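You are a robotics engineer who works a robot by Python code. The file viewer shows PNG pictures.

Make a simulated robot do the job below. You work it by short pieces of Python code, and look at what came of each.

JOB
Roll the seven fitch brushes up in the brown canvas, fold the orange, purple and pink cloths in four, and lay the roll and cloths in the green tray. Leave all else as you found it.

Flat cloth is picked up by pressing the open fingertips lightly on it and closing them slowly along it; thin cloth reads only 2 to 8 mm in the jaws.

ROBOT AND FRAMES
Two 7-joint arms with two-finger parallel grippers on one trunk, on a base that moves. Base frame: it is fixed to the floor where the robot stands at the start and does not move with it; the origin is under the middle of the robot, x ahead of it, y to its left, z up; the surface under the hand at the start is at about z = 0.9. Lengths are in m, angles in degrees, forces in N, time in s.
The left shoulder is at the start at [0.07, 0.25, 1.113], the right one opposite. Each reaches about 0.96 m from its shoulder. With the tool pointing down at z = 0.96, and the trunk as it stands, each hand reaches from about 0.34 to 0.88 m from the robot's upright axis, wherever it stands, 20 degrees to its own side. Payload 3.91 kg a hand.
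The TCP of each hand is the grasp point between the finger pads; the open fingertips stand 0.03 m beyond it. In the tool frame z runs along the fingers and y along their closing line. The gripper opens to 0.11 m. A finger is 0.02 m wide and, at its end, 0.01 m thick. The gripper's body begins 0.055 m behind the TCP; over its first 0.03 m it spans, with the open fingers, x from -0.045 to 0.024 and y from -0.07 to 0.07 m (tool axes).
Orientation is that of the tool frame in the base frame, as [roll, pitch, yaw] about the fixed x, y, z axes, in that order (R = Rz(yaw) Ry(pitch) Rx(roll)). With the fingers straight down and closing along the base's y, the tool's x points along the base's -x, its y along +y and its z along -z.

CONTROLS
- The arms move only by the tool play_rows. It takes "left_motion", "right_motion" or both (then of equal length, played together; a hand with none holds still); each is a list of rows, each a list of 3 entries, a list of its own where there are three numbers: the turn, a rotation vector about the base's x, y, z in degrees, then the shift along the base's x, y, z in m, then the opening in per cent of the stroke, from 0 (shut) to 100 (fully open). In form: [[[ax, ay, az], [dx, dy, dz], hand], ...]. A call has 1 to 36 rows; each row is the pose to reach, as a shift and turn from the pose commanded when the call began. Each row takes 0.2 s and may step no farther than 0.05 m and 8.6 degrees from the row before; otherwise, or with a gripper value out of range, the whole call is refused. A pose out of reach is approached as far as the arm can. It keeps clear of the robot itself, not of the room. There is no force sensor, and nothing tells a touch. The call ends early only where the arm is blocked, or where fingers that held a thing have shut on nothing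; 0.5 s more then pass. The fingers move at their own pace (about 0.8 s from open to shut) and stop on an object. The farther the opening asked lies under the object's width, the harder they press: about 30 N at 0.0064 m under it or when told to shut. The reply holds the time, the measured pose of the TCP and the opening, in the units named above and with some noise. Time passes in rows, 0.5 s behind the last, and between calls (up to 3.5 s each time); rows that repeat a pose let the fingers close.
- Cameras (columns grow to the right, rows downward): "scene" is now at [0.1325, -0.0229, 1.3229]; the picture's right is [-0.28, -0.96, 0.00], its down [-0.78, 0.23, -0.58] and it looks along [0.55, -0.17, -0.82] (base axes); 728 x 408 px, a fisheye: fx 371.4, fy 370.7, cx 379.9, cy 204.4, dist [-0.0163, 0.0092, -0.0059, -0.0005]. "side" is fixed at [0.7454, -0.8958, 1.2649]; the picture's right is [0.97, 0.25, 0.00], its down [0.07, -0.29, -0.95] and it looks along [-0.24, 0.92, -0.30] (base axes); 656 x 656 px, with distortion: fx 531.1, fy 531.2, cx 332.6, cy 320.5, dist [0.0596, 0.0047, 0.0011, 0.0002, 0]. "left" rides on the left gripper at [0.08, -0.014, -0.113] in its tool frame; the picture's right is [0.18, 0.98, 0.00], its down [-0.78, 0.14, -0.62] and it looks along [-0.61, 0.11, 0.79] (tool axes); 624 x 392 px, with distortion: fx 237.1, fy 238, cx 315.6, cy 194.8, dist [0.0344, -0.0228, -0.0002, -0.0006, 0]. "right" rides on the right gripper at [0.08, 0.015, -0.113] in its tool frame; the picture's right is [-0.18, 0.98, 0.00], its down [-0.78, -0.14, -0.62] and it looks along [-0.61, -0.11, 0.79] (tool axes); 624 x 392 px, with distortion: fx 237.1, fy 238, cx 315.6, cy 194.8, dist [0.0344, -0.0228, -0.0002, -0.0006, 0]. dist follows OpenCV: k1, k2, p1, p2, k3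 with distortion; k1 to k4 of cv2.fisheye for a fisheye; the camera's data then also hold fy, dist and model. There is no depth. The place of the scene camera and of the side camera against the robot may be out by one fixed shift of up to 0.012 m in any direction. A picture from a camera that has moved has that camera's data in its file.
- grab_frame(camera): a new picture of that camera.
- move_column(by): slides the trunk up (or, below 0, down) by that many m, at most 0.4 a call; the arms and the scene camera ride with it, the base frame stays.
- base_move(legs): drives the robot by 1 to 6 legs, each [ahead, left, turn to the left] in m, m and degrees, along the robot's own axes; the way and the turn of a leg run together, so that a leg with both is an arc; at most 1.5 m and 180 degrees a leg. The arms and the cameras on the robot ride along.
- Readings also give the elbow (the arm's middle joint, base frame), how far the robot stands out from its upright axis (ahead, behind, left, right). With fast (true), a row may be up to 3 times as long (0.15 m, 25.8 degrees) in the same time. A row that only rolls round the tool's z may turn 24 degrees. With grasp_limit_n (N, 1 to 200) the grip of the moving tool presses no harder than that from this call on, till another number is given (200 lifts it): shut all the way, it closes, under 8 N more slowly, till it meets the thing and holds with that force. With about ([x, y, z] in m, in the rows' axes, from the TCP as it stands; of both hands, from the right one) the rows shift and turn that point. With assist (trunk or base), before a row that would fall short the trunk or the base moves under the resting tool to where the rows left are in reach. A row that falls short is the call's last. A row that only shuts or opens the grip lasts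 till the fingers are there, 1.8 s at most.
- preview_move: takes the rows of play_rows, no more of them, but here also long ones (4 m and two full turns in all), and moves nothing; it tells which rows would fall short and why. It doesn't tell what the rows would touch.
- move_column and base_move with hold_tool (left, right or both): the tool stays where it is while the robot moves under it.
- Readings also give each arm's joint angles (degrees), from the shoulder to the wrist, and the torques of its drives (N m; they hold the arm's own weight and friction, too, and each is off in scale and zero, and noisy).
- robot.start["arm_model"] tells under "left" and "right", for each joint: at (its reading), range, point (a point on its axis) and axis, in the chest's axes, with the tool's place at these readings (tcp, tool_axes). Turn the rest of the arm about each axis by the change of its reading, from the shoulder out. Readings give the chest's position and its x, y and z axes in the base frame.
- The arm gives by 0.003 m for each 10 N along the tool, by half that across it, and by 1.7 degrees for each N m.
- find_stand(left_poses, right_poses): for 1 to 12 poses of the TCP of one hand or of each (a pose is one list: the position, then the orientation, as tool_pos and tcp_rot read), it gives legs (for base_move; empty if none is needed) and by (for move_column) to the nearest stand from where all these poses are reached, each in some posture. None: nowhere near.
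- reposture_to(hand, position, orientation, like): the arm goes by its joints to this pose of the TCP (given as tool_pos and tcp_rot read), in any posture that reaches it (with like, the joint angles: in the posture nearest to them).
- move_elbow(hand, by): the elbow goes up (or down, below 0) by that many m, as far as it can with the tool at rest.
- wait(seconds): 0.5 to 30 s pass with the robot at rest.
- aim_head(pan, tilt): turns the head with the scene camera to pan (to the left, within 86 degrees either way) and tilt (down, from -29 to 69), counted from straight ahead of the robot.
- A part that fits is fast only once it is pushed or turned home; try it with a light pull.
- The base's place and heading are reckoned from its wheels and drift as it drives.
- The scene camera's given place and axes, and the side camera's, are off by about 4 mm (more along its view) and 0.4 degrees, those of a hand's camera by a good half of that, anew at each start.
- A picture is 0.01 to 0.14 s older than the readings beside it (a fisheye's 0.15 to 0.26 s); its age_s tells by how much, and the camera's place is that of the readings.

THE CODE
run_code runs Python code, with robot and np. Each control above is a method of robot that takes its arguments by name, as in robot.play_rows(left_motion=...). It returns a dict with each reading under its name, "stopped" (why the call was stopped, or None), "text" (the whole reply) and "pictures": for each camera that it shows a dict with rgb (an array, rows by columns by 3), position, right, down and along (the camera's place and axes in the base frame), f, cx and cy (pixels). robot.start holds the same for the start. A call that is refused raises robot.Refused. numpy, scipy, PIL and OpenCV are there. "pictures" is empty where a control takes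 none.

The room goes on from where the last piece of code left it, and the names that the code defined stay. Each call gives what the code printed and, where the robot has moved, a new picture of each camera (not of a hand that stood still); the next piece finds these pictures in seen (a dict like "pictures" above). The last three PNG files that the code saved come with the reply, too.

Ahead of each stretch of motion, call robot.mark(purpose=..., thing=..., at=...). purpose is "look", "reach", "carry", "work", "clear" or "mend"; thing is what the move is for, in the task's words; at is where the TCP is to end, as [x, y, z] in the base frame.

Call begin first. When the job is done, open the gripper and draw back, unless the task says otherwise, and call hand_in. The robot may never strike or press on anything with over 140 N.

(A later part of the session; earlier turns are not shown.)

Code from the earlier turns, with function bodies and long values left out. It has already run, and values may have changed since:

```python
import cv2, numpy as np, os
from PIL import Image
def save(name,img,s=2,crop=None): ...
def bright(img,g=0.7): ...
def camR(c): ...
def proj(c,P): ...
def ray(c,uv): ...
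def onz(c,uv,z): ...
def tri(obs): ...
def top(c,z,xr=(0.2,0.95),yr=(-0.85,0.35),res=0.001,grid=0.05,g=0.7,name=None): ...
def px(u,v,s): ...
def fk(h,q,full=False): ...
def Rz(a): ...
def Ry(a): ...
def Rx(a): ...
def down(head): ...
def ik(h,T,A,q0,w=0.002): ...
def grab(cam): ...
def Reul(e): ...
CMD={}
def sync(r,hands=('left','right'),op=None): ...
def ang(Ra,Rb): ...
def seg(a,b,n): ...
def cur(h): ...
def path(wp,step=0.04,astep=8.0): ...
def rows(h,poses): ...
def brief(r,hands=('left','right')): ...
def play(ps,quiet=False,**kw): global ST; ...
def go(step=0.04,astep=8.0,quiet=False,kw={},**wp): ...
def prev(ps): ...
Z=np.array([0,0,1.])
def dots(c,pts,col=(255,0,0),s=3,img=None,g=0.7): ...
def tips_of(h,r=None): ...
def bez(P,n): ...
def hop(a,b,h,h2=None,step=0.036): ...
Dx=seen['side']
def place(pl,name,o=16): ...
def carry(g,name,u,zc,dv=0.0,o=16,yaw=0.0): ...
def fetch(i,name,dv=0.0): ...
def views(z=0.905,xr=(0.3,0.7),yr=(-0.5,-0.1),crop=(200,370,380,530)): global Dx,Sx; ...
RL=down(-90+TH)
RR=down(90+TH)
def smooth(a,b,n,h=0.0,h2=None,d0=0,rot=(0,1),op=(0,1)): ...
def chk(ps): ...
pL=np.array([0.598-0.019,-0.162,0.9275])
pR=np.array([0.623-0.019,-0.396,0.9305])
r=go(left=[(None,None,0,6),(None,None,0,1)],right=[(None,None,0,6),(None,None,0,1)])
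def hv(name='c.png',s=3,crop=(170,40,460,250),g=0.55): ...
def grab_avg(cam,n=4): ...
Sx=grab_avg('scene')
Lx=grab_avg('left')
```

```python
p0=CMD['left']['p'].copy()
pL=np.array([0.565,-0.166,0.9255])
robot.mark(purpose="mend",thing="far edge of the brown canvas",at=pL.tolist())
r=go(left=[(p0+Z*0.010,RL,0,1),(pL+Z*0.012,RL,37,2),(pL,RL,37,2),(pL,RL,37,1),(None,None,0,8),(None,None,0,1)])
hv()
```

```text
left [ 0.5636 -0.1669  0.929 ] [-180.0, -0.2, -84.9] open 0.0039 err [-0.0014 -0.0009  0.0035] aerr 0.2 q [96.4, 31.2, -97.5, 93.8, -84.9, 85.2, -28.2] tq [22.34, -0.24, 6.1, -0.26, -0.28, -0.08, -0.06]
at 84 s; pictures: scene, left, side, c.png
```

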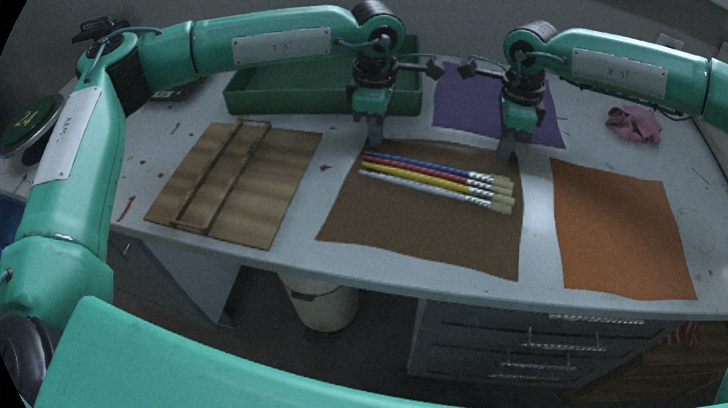

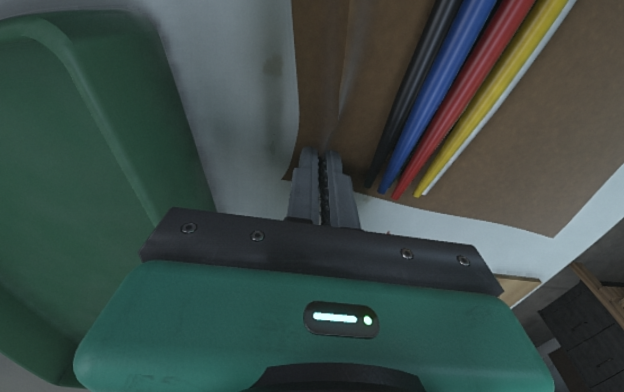

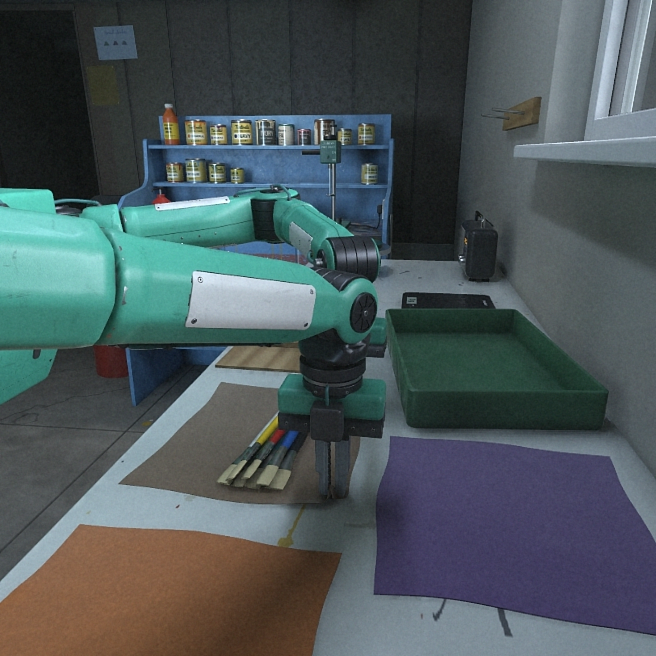

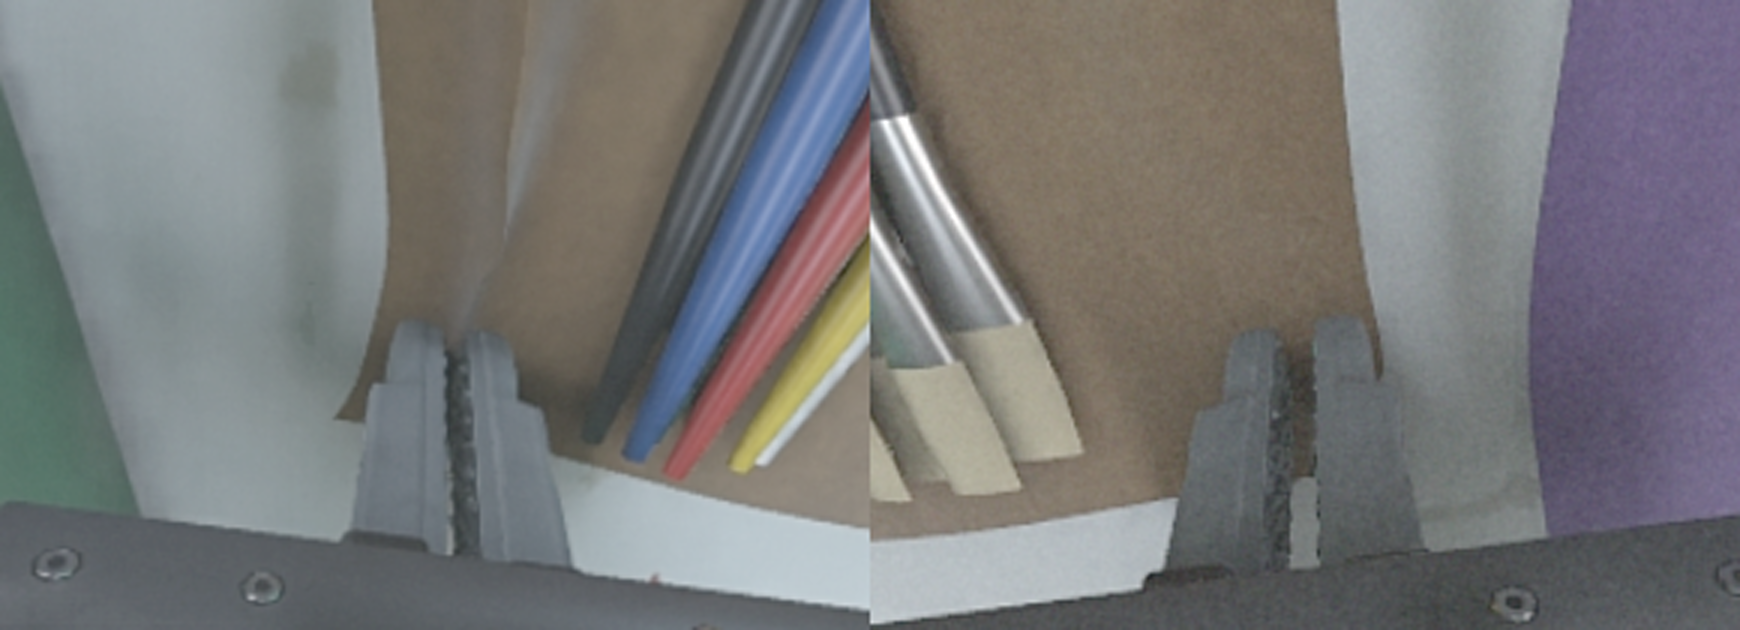

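```python
Sy=grab_avg('scene')
top(Sy,0.905,name='a.png',res=0.0004,xr=(0.3,0.7),yr=(-0.5,-0.1),grid=0.02,g=0.55)
d=np.abs(Sy['rgb'].astype(int)-Sx['rgb']).sum(-1); save('b.png',np.clip(d*3,0,255).astype(np.uint8),2)
save('c.png',bright(grab_avg('side')['rgb']),6,(190,380,390,530))
```

```text
at 84 s; pictures: a.png, b.png, c.png
```

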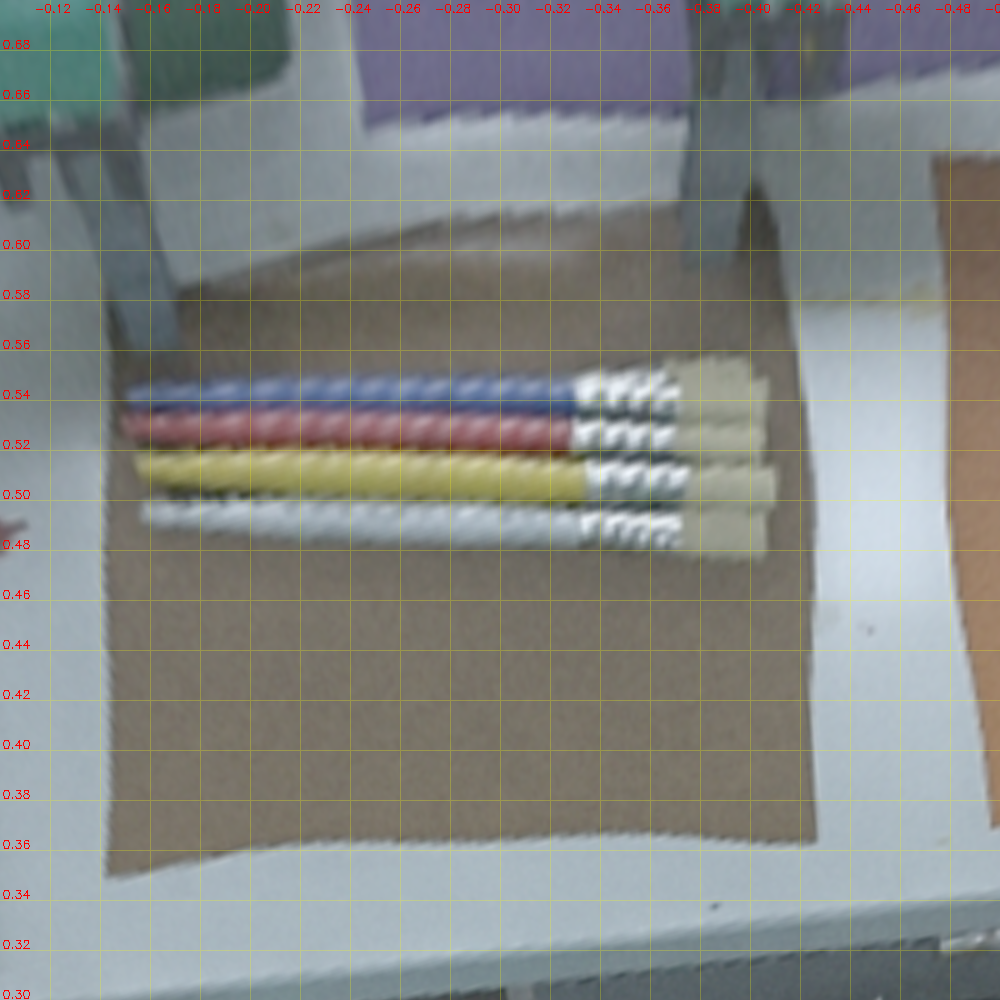

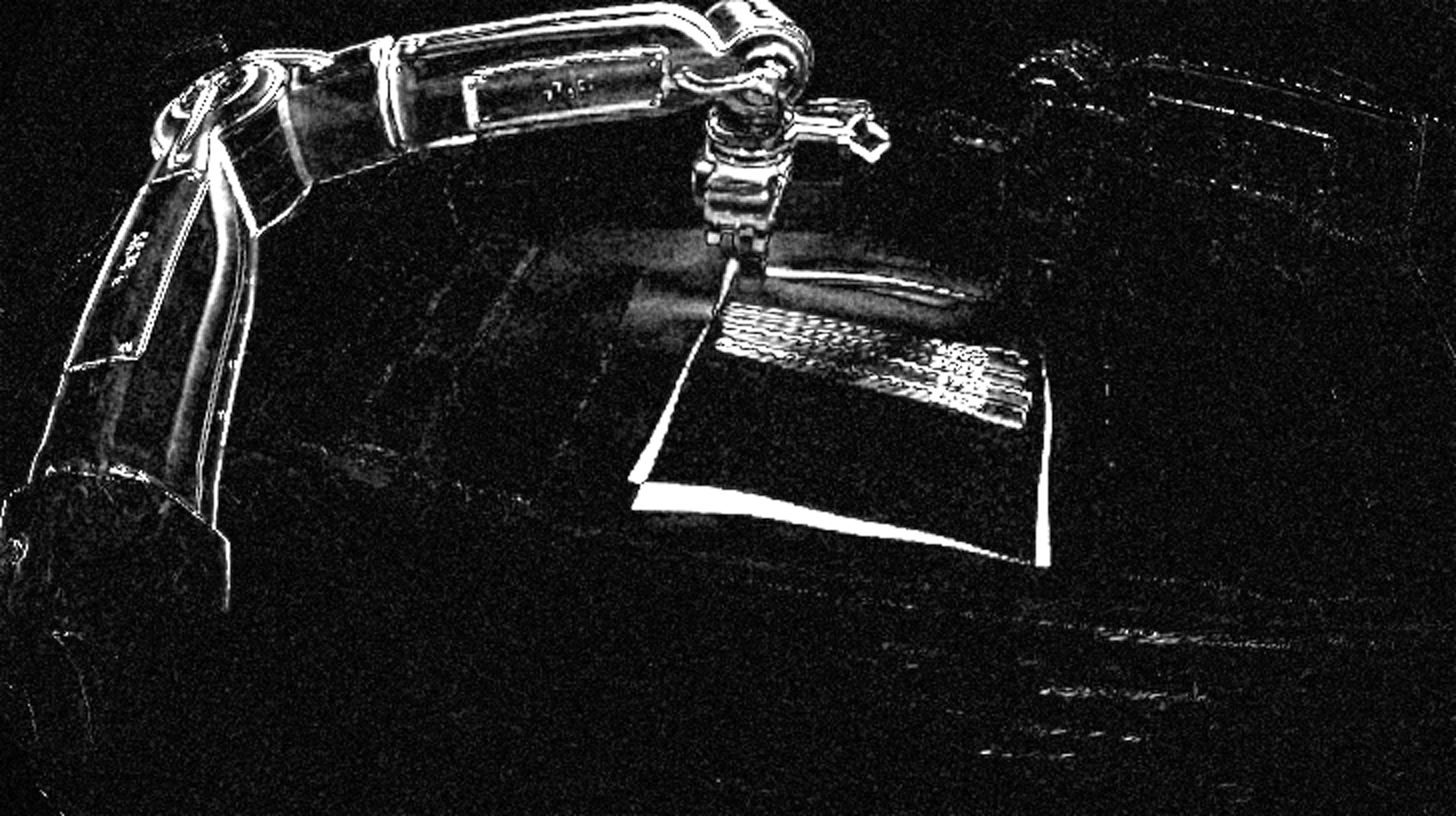

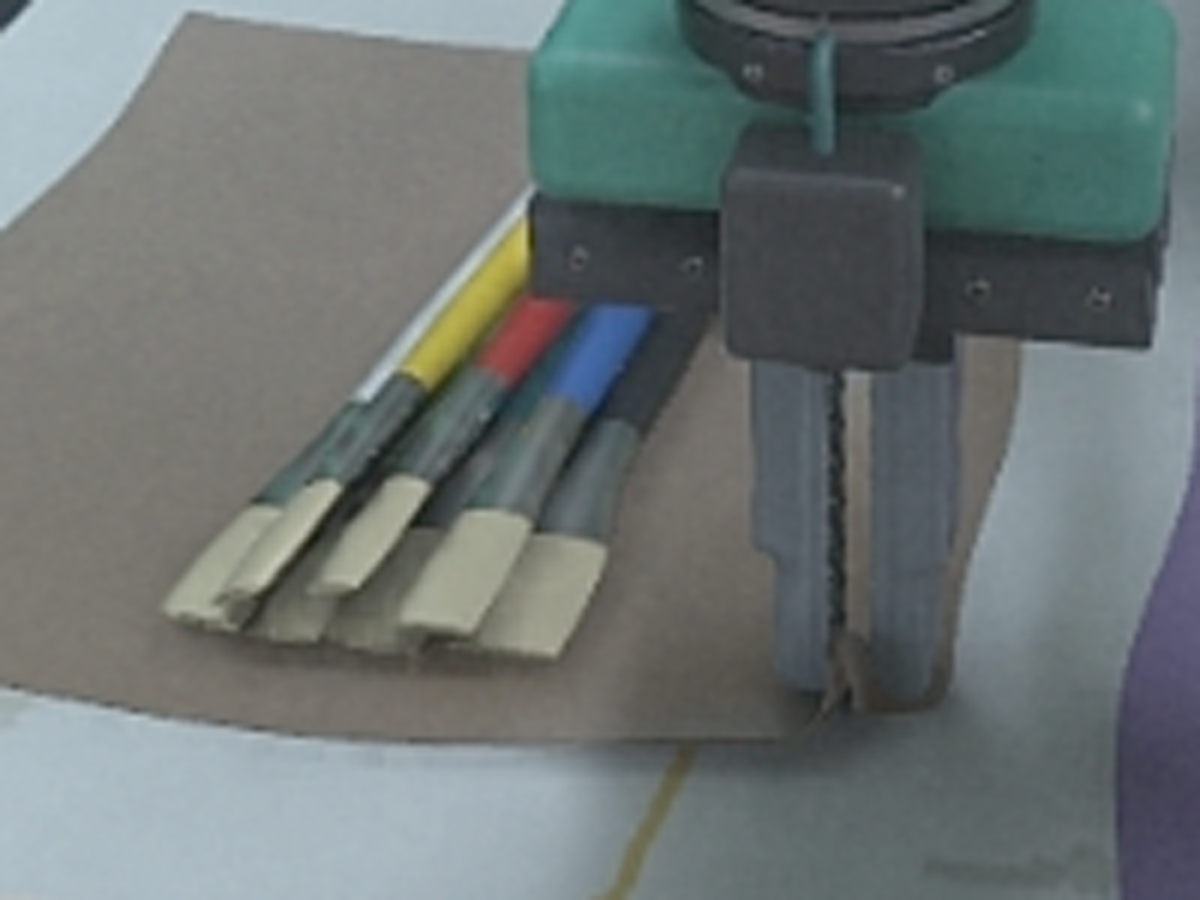

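```python
def pose(h,tip,t=0,lean=0,yaw=0):
    s=1 if h=='left' else -1
    R=Rz(yaw)@Ry(-t)@Rx(-s*lean)@down(-90*s)
    return np.array(tip,float)-0.03*R[:,2],R
def tipof(h): return CMD[h]['p']+0.03*CMD[h]['R'][:,2]
ZS={'left':0.8989,'right':0.9008}
print(tipof('left'),tipof('right'),pose('left',[0,0,0],0,20)[0])
from scipy.interpolate import PchipInterpolator
def spline(keys,n):
    K=np.array(keys,float); f=PchipInterpolator(np.linspace(0,1,len(K)),K,axis=0); return f(np.arange(1,n+1)/n)
kl=[[0.565,-0.166,-0.0034,0,5],[0.560,-0.166,0.018,8,4],[0.542,-0.165,0.036,18,3],[0.518,-0.164,0.041,30,1.5],[0.497,-0.163,0.034,40,0]]
kr=[[0.604,-0.396,-0.0033,0,5],[0.595,-0.396,0.028,8,4],[0.562,-0.397,0.052,18,3],[0.516,-0.397,0.054,30,1.5],[0.480,-0.397,0.034,40,0]]
ps={h:[pose(h,[k[0],k[1],ZS[h]+k[2]],k[3],0,k[4])+(0,) for k in spline(K,12)] for h,K in(('left',kl),('right',kr))}
chk(ps); prev(ps)
robot.mark(purpose="work",thing="fold the brown canvas over the brushes",at=ps['right'][-1][0].tolist())
r=play(ps)
def look(sc=(310,110,550,290),dc=(150,380,390,540)):
    global Sx,Dx,Lx,Rx_
    Sx=grab_avg('scene',3); Dx=grab_avg('side',2)
    save('a.png',bright(Sx['rgb'],0.55),5,sc); save('b.png',bright(Dx['rgb']),5,dc)
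    Lx,Rx_=hv(s=2.2,crop=(120,0,500,260))
look()
```

```text
[ 0.565  -0.166   0.8955] [ 0.604  -0.396   0.8975] [0.     0.0103 0.0282]
left 12 max step 0.010 max turn 4.2
right 12 max step 0.018 max turn 4.2
every row is in reach
left [ 0.4766 -0.1632  0.9573] [-139.9, -0.1, -90.3] open 0.002 err [-0.0011 -0.0002  0.0014] aerr 0.3 q [100.0, 43.5, -102.6, 132.3, -129.3, 78.2, 0.0] tq [19.54, 1.02, 6.46, -0.52, -0.81, 0.75, -0.03]
right [ 0.4592 -0.3961  0.9596] [140.1, 0.0, 90.2] open 0.0016 err [-0.0015  0.0009  0.0018] aerr 0.2 q [120.2, 25.3, -121.0, 134.2, -120.7, 75.4, 30.1] tq [16.26, -0.16, 6.13, -1.39, -0.05, 0.89, 0.04]
at 86 s; pictures: scene, right, left, side, a.png, b.png, c.png
```

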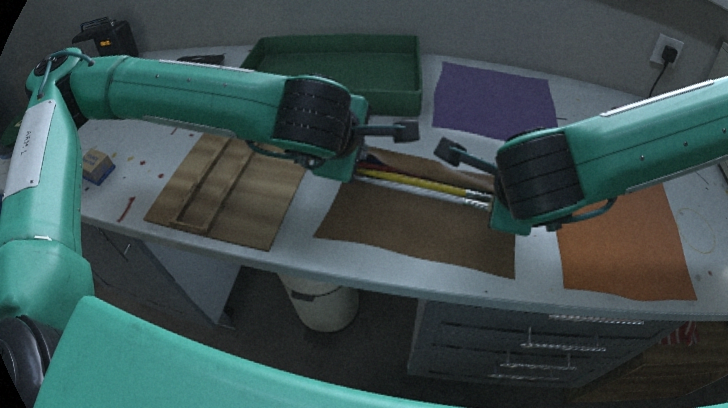

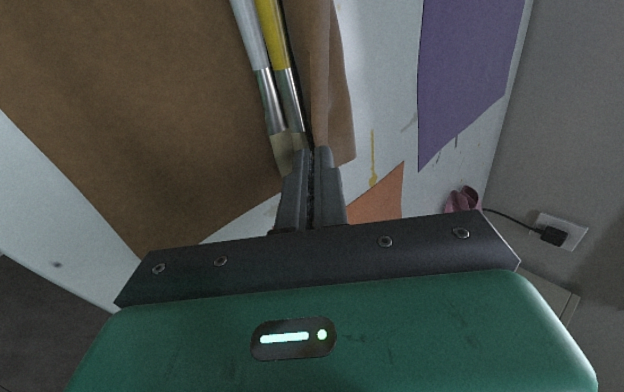

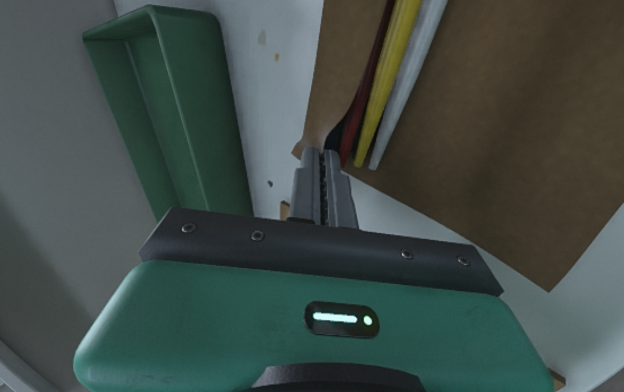

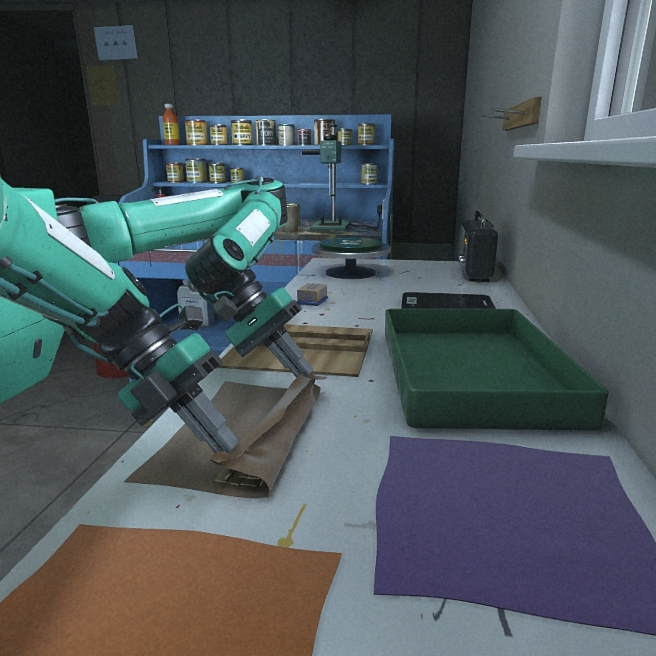

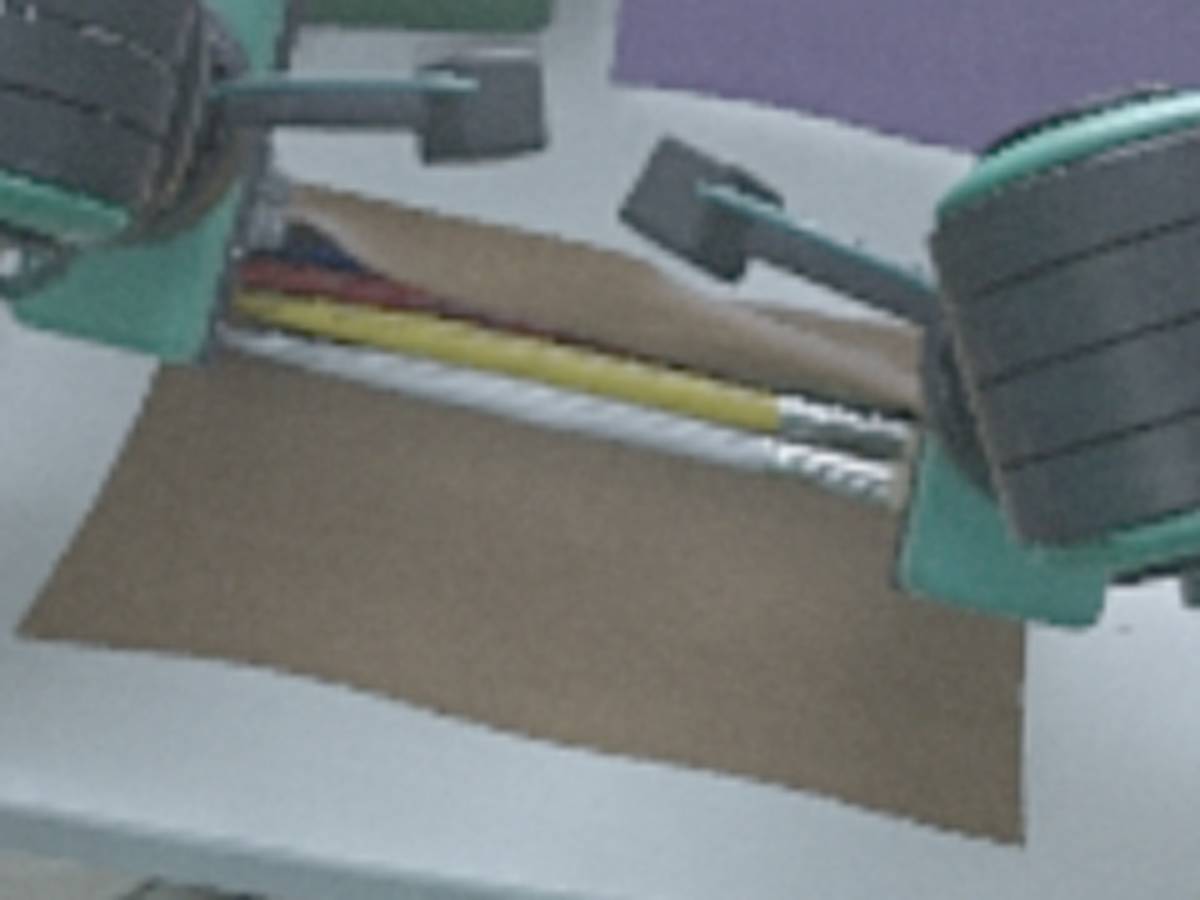

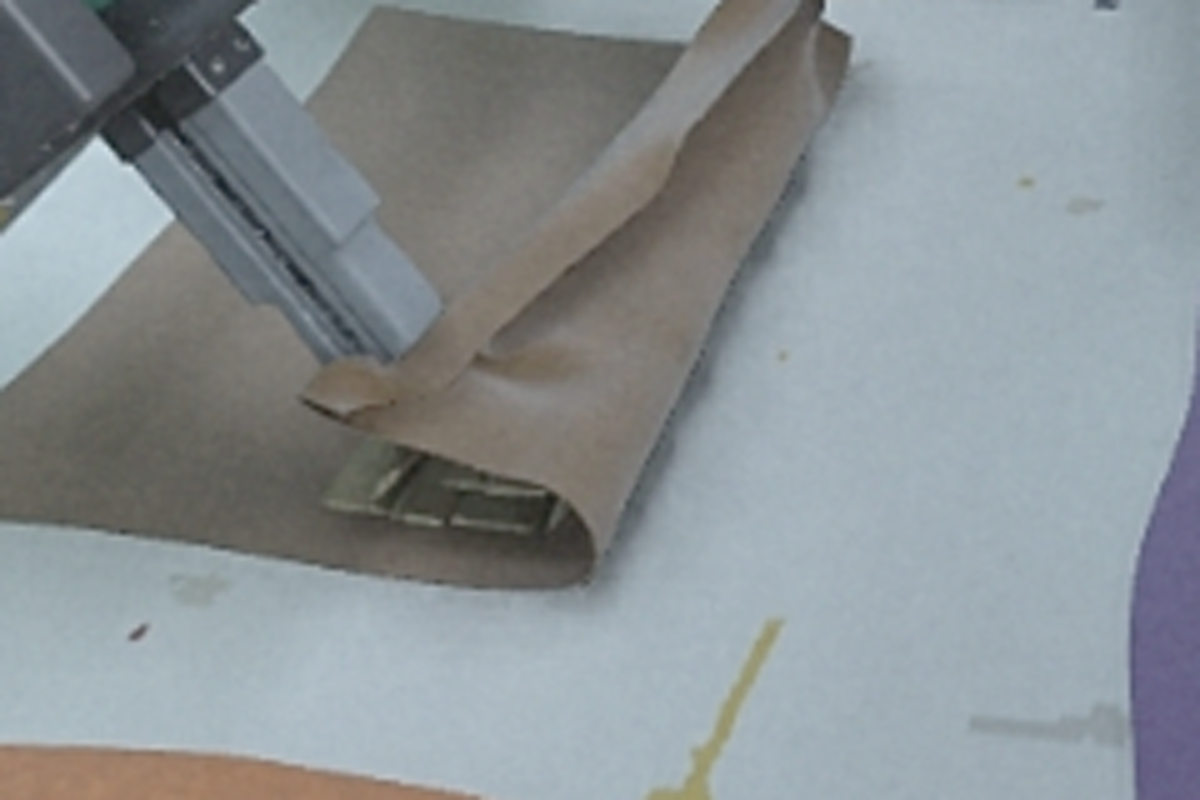

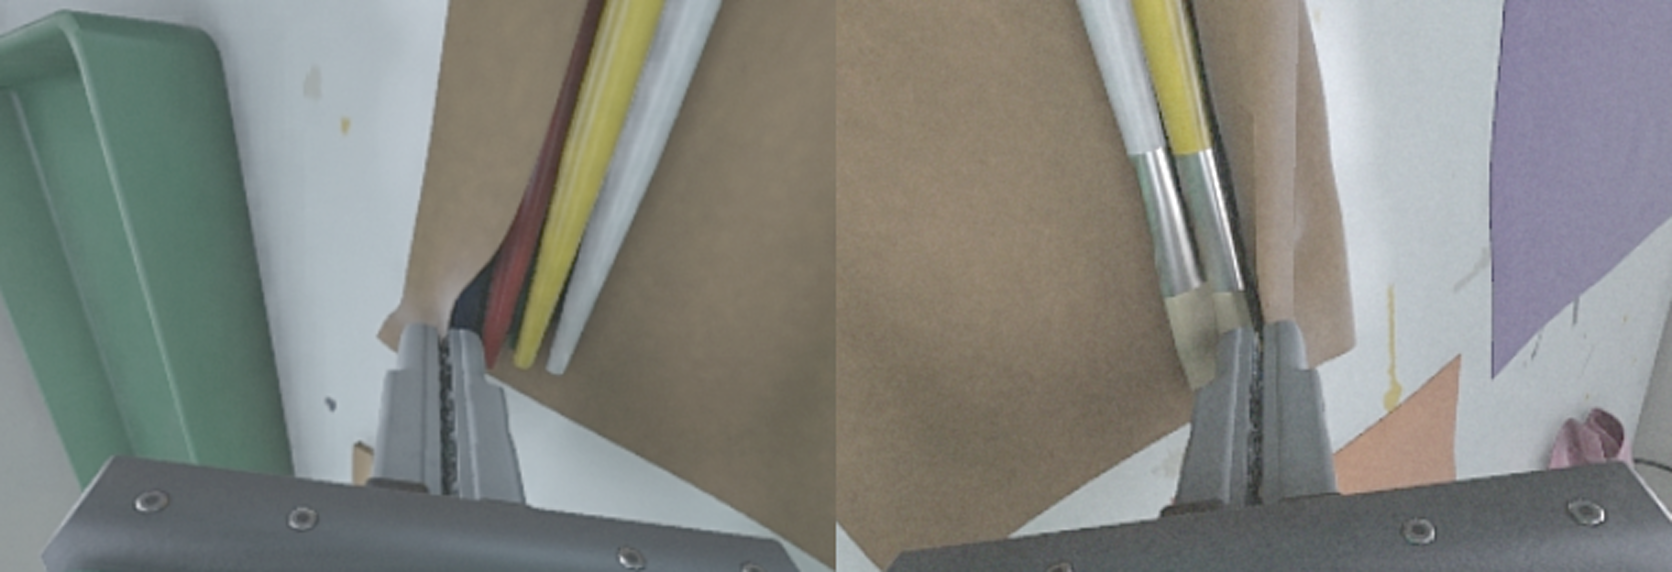

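```python
top(Sx,0.905,name='a.png',res=0.0004,xr=(0.3,0.64),yr=(-0.5,-0.1),grid=0.02,g=0.55)
a=top(Lx,0.905,res=0.0004,xr=(0.3,0.64),yr=(-0.3,-0.1),grid=0.02,g=0.55); b=top(Rx_,0.907,res=0.0004,xr=(0.3,0.64),yr=(-0.5,-0.28),grid=0.02,g=0.55)
Image.fromarray(np.hstack([a,b])).save('b.png')
save('c.png',bright(Dx['rgb']),10,(250,350,350,440))
```

```text
at 86 s; pictures: a.png, b.png, c.png
```

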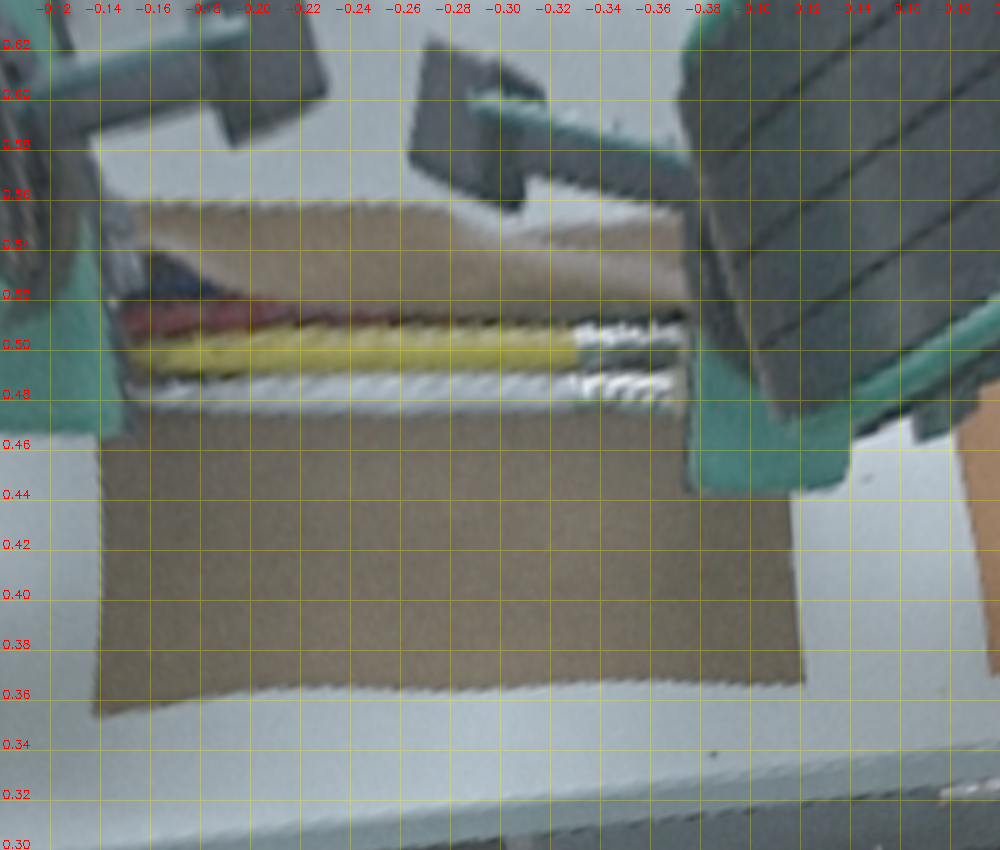

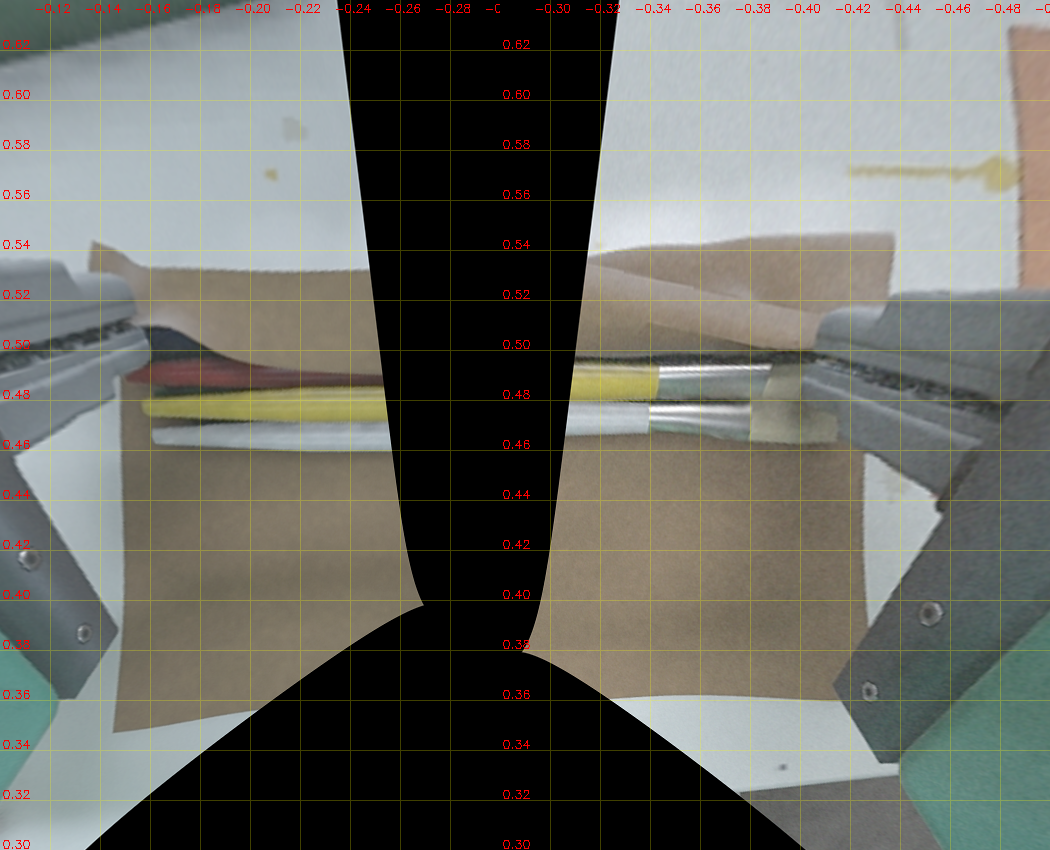

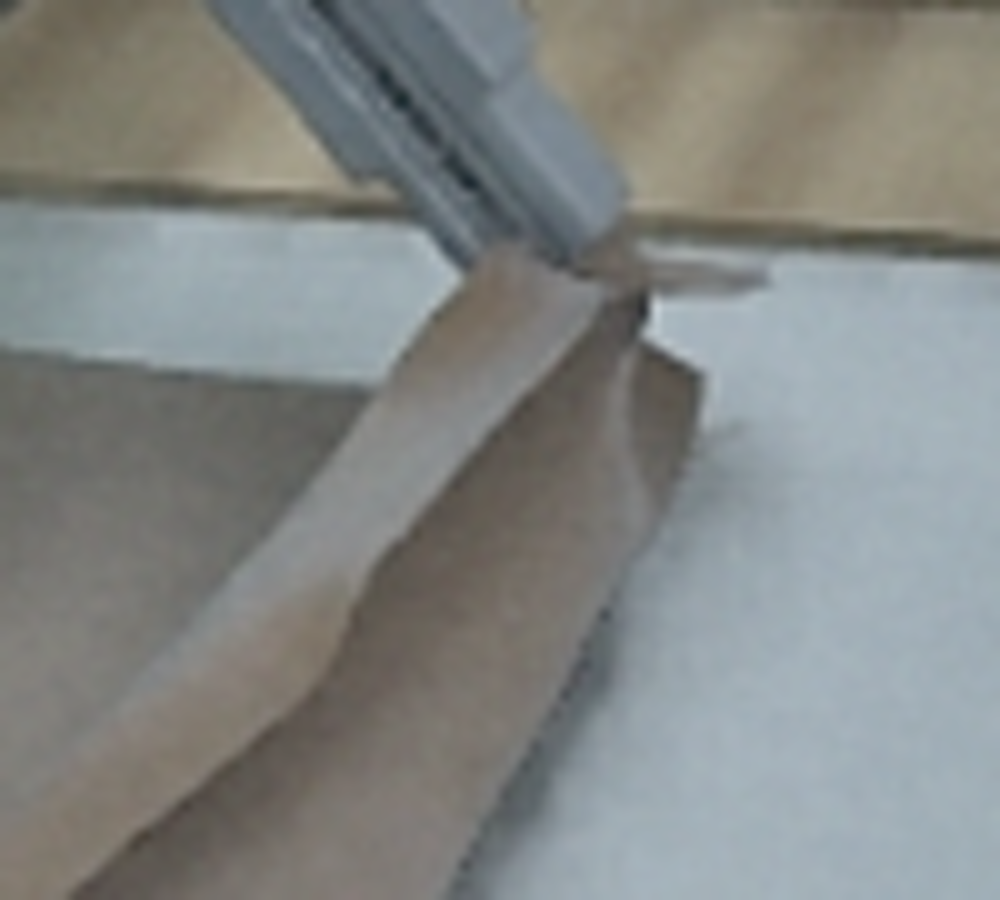

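```python
tl=[0.474,-0.162,ZS['left']+0.031]; tr=[0.465,-0.397,ZS['right']+0.028]
robot.mark(purpose="work",thing="fold the brown canvas over the brushes",at=pose('right',tr,40)[0].tolist())
go(left=[pose('left',tl,40)+(0,3)],right=[pose('right',tr,40)+(0,3)])
p,R=pose('right',tr,40); p2,R2_=pose('right',np.array(tr)+[-0.008,0,0.042],28)
robot.mark(purpose="clear",thing="brown canvas",at=p2.tolist())
go(right=[(p,R,20,2),(p2,R2_,45,3)])
look()
```

```text
left [ 0.453  -0.1635  0.9543] [-140.0, -0.1, -90.3] open 0.002 err [-0.0017 -0.0015  0.0014] aerr 0.3 q [99.5, 44.2, -102.6, 136.1, -130.2, 80.3, 2.4] tq [18.6, 0.16, 5.77, -0.15, -0.69, 0.89, 0.01]
right [ 0.4443 -0.3964  0.9529] [140.1, 0.0, 90.2] open 0.0016 err [-0.0014  0.0006  0.0011] aerr 0.2 q [119.4, 24.4, -120.8, 136.2, -121.5, 77.0, 32.8] tq [16.65, 0.34, 6.11, -0.99, 0.08, 0.77, 0.0]
right [ 0.4413 -0.3978  0.9975] [152.1, -0.1, 89.9] open 0.0495 err [-0.0016 -0.0008  0.0002] aerr 0.2 q [124.5, 29.1, -115.0, 131.5, -99.9, 72.4, 17.7] tq [16.53, -1.27, 7.51, -2.9, -0.44, -0.02, 0.05]
at 90 s; pictures: scene, right, left, side, a.png, b.png, c.png
```

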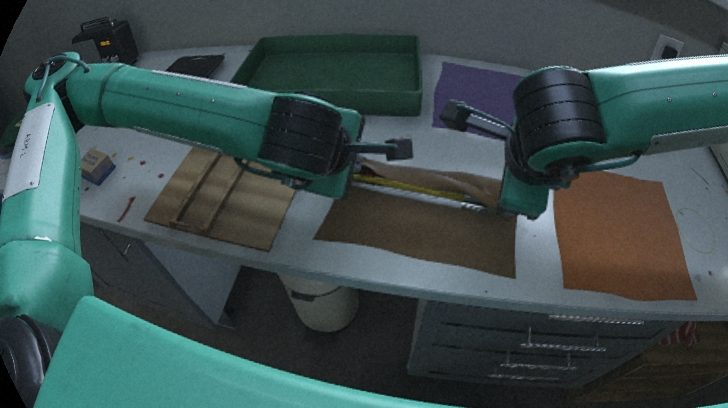

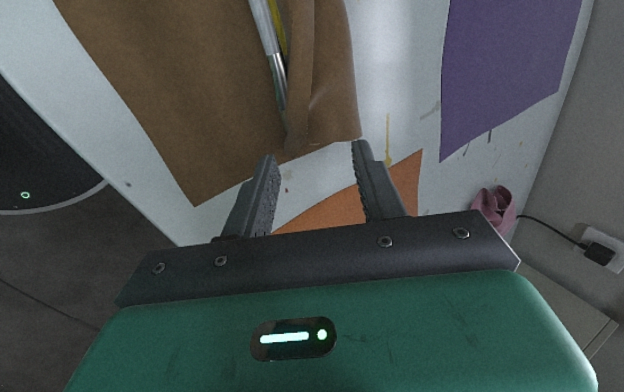

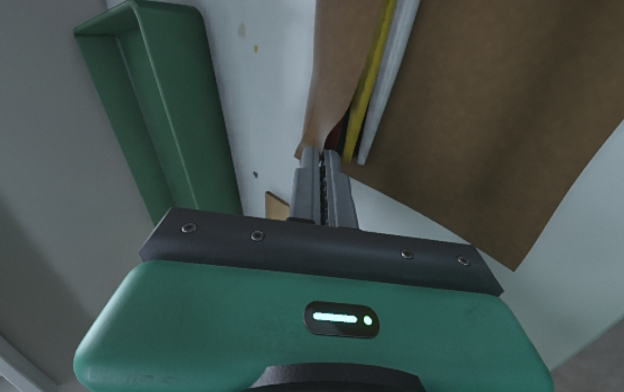

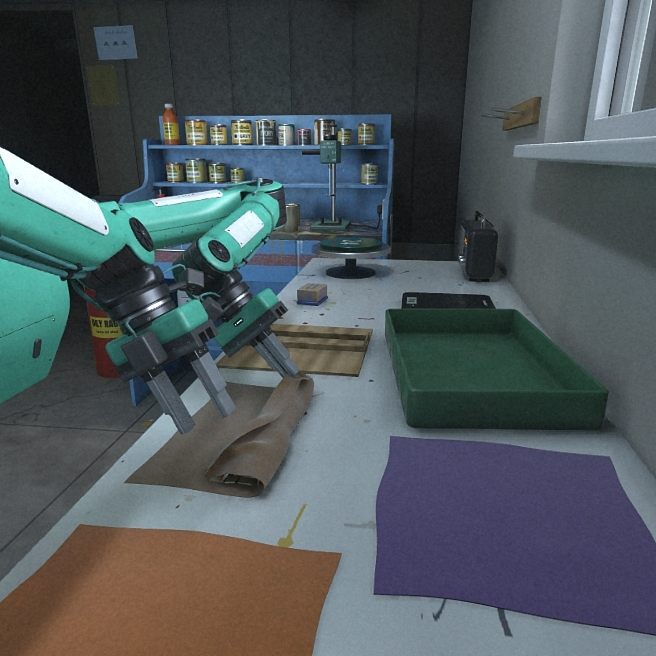

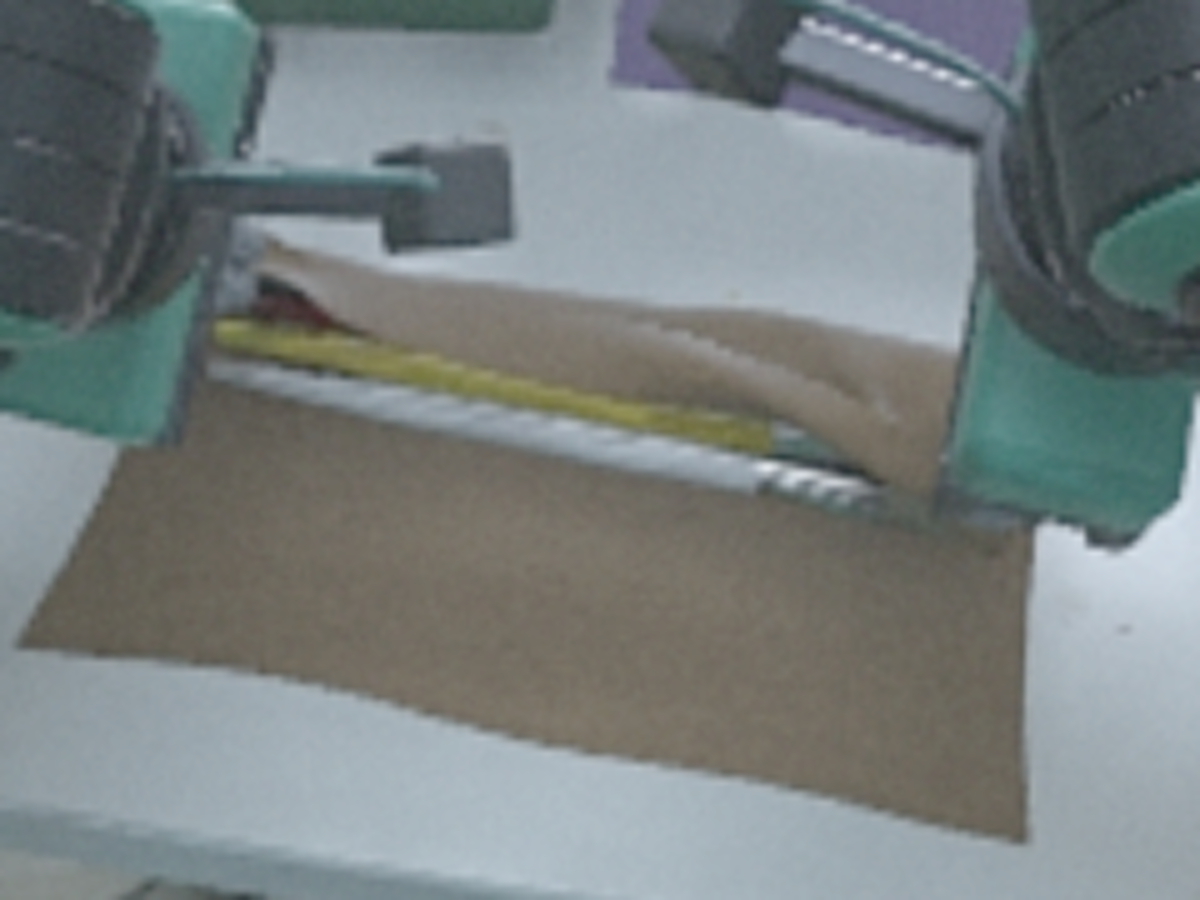

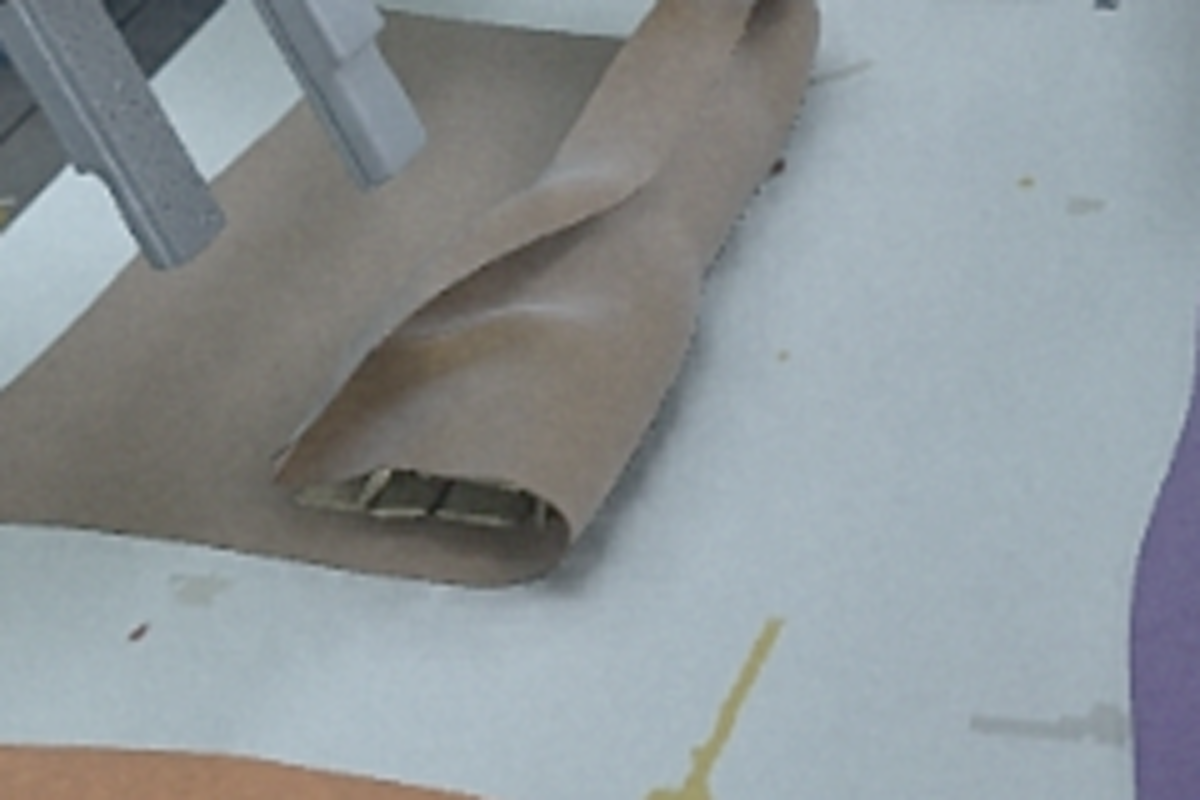

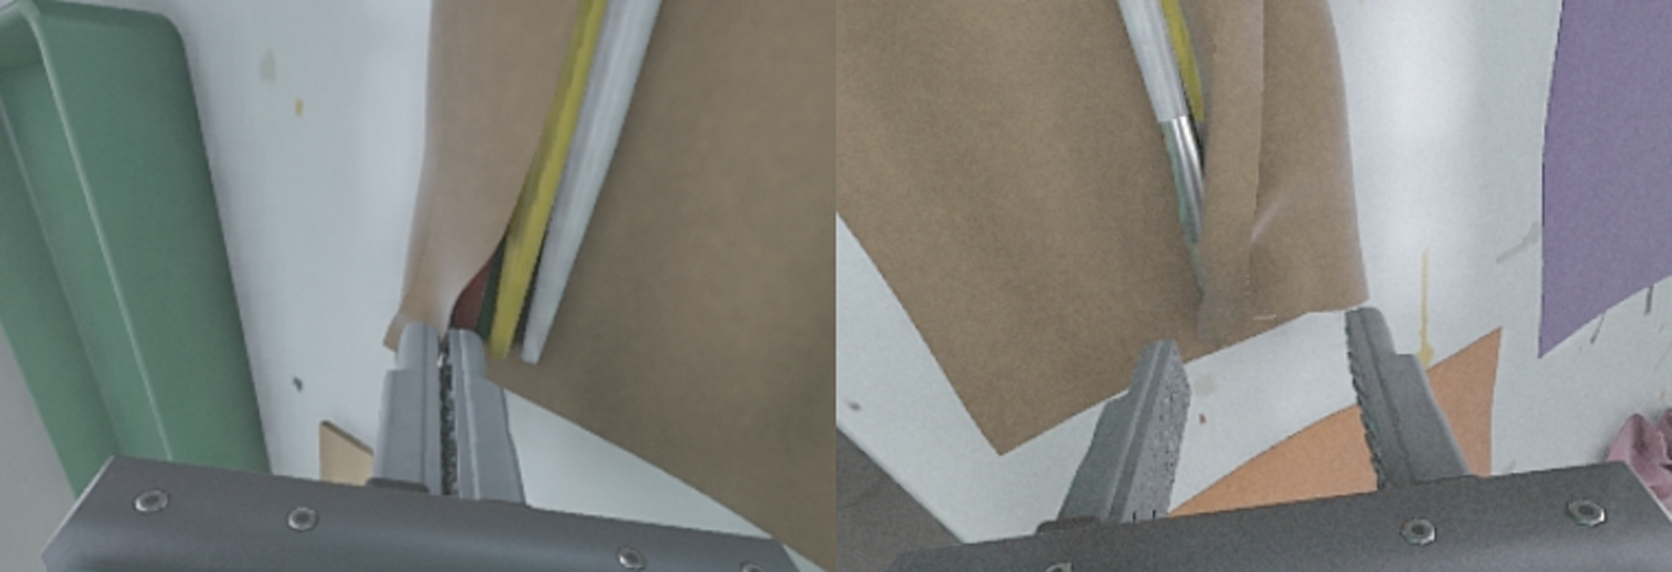

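```python
p,R=pose('left',tl,40); p2,R2_=pose('left',np.array(tl)+[-0.008,0,0.042],22,8)
robot.mark(purpose="clear",thing="brown canvas",at=p2.tolist())
go(left=[(p,R,20,2),(p2,R2_,50,3)])
look()
```

```text
left [ 0.4537 -0.1583  1.0004] [-157.9, -7.3, -93.1] open 0.055 err [-0.0012 -0.0005  0.001 ] aerr 0.2 q [104.9, 47.9, -95.6, 127.4, -98.0, 74.7, -15.4] tq [19.39, -0.95, 7.76, -0.99, -0.4, -0.16, 0.08]
at 91 s; pictures: scene, left, side, a.png, b.png, c.png
```

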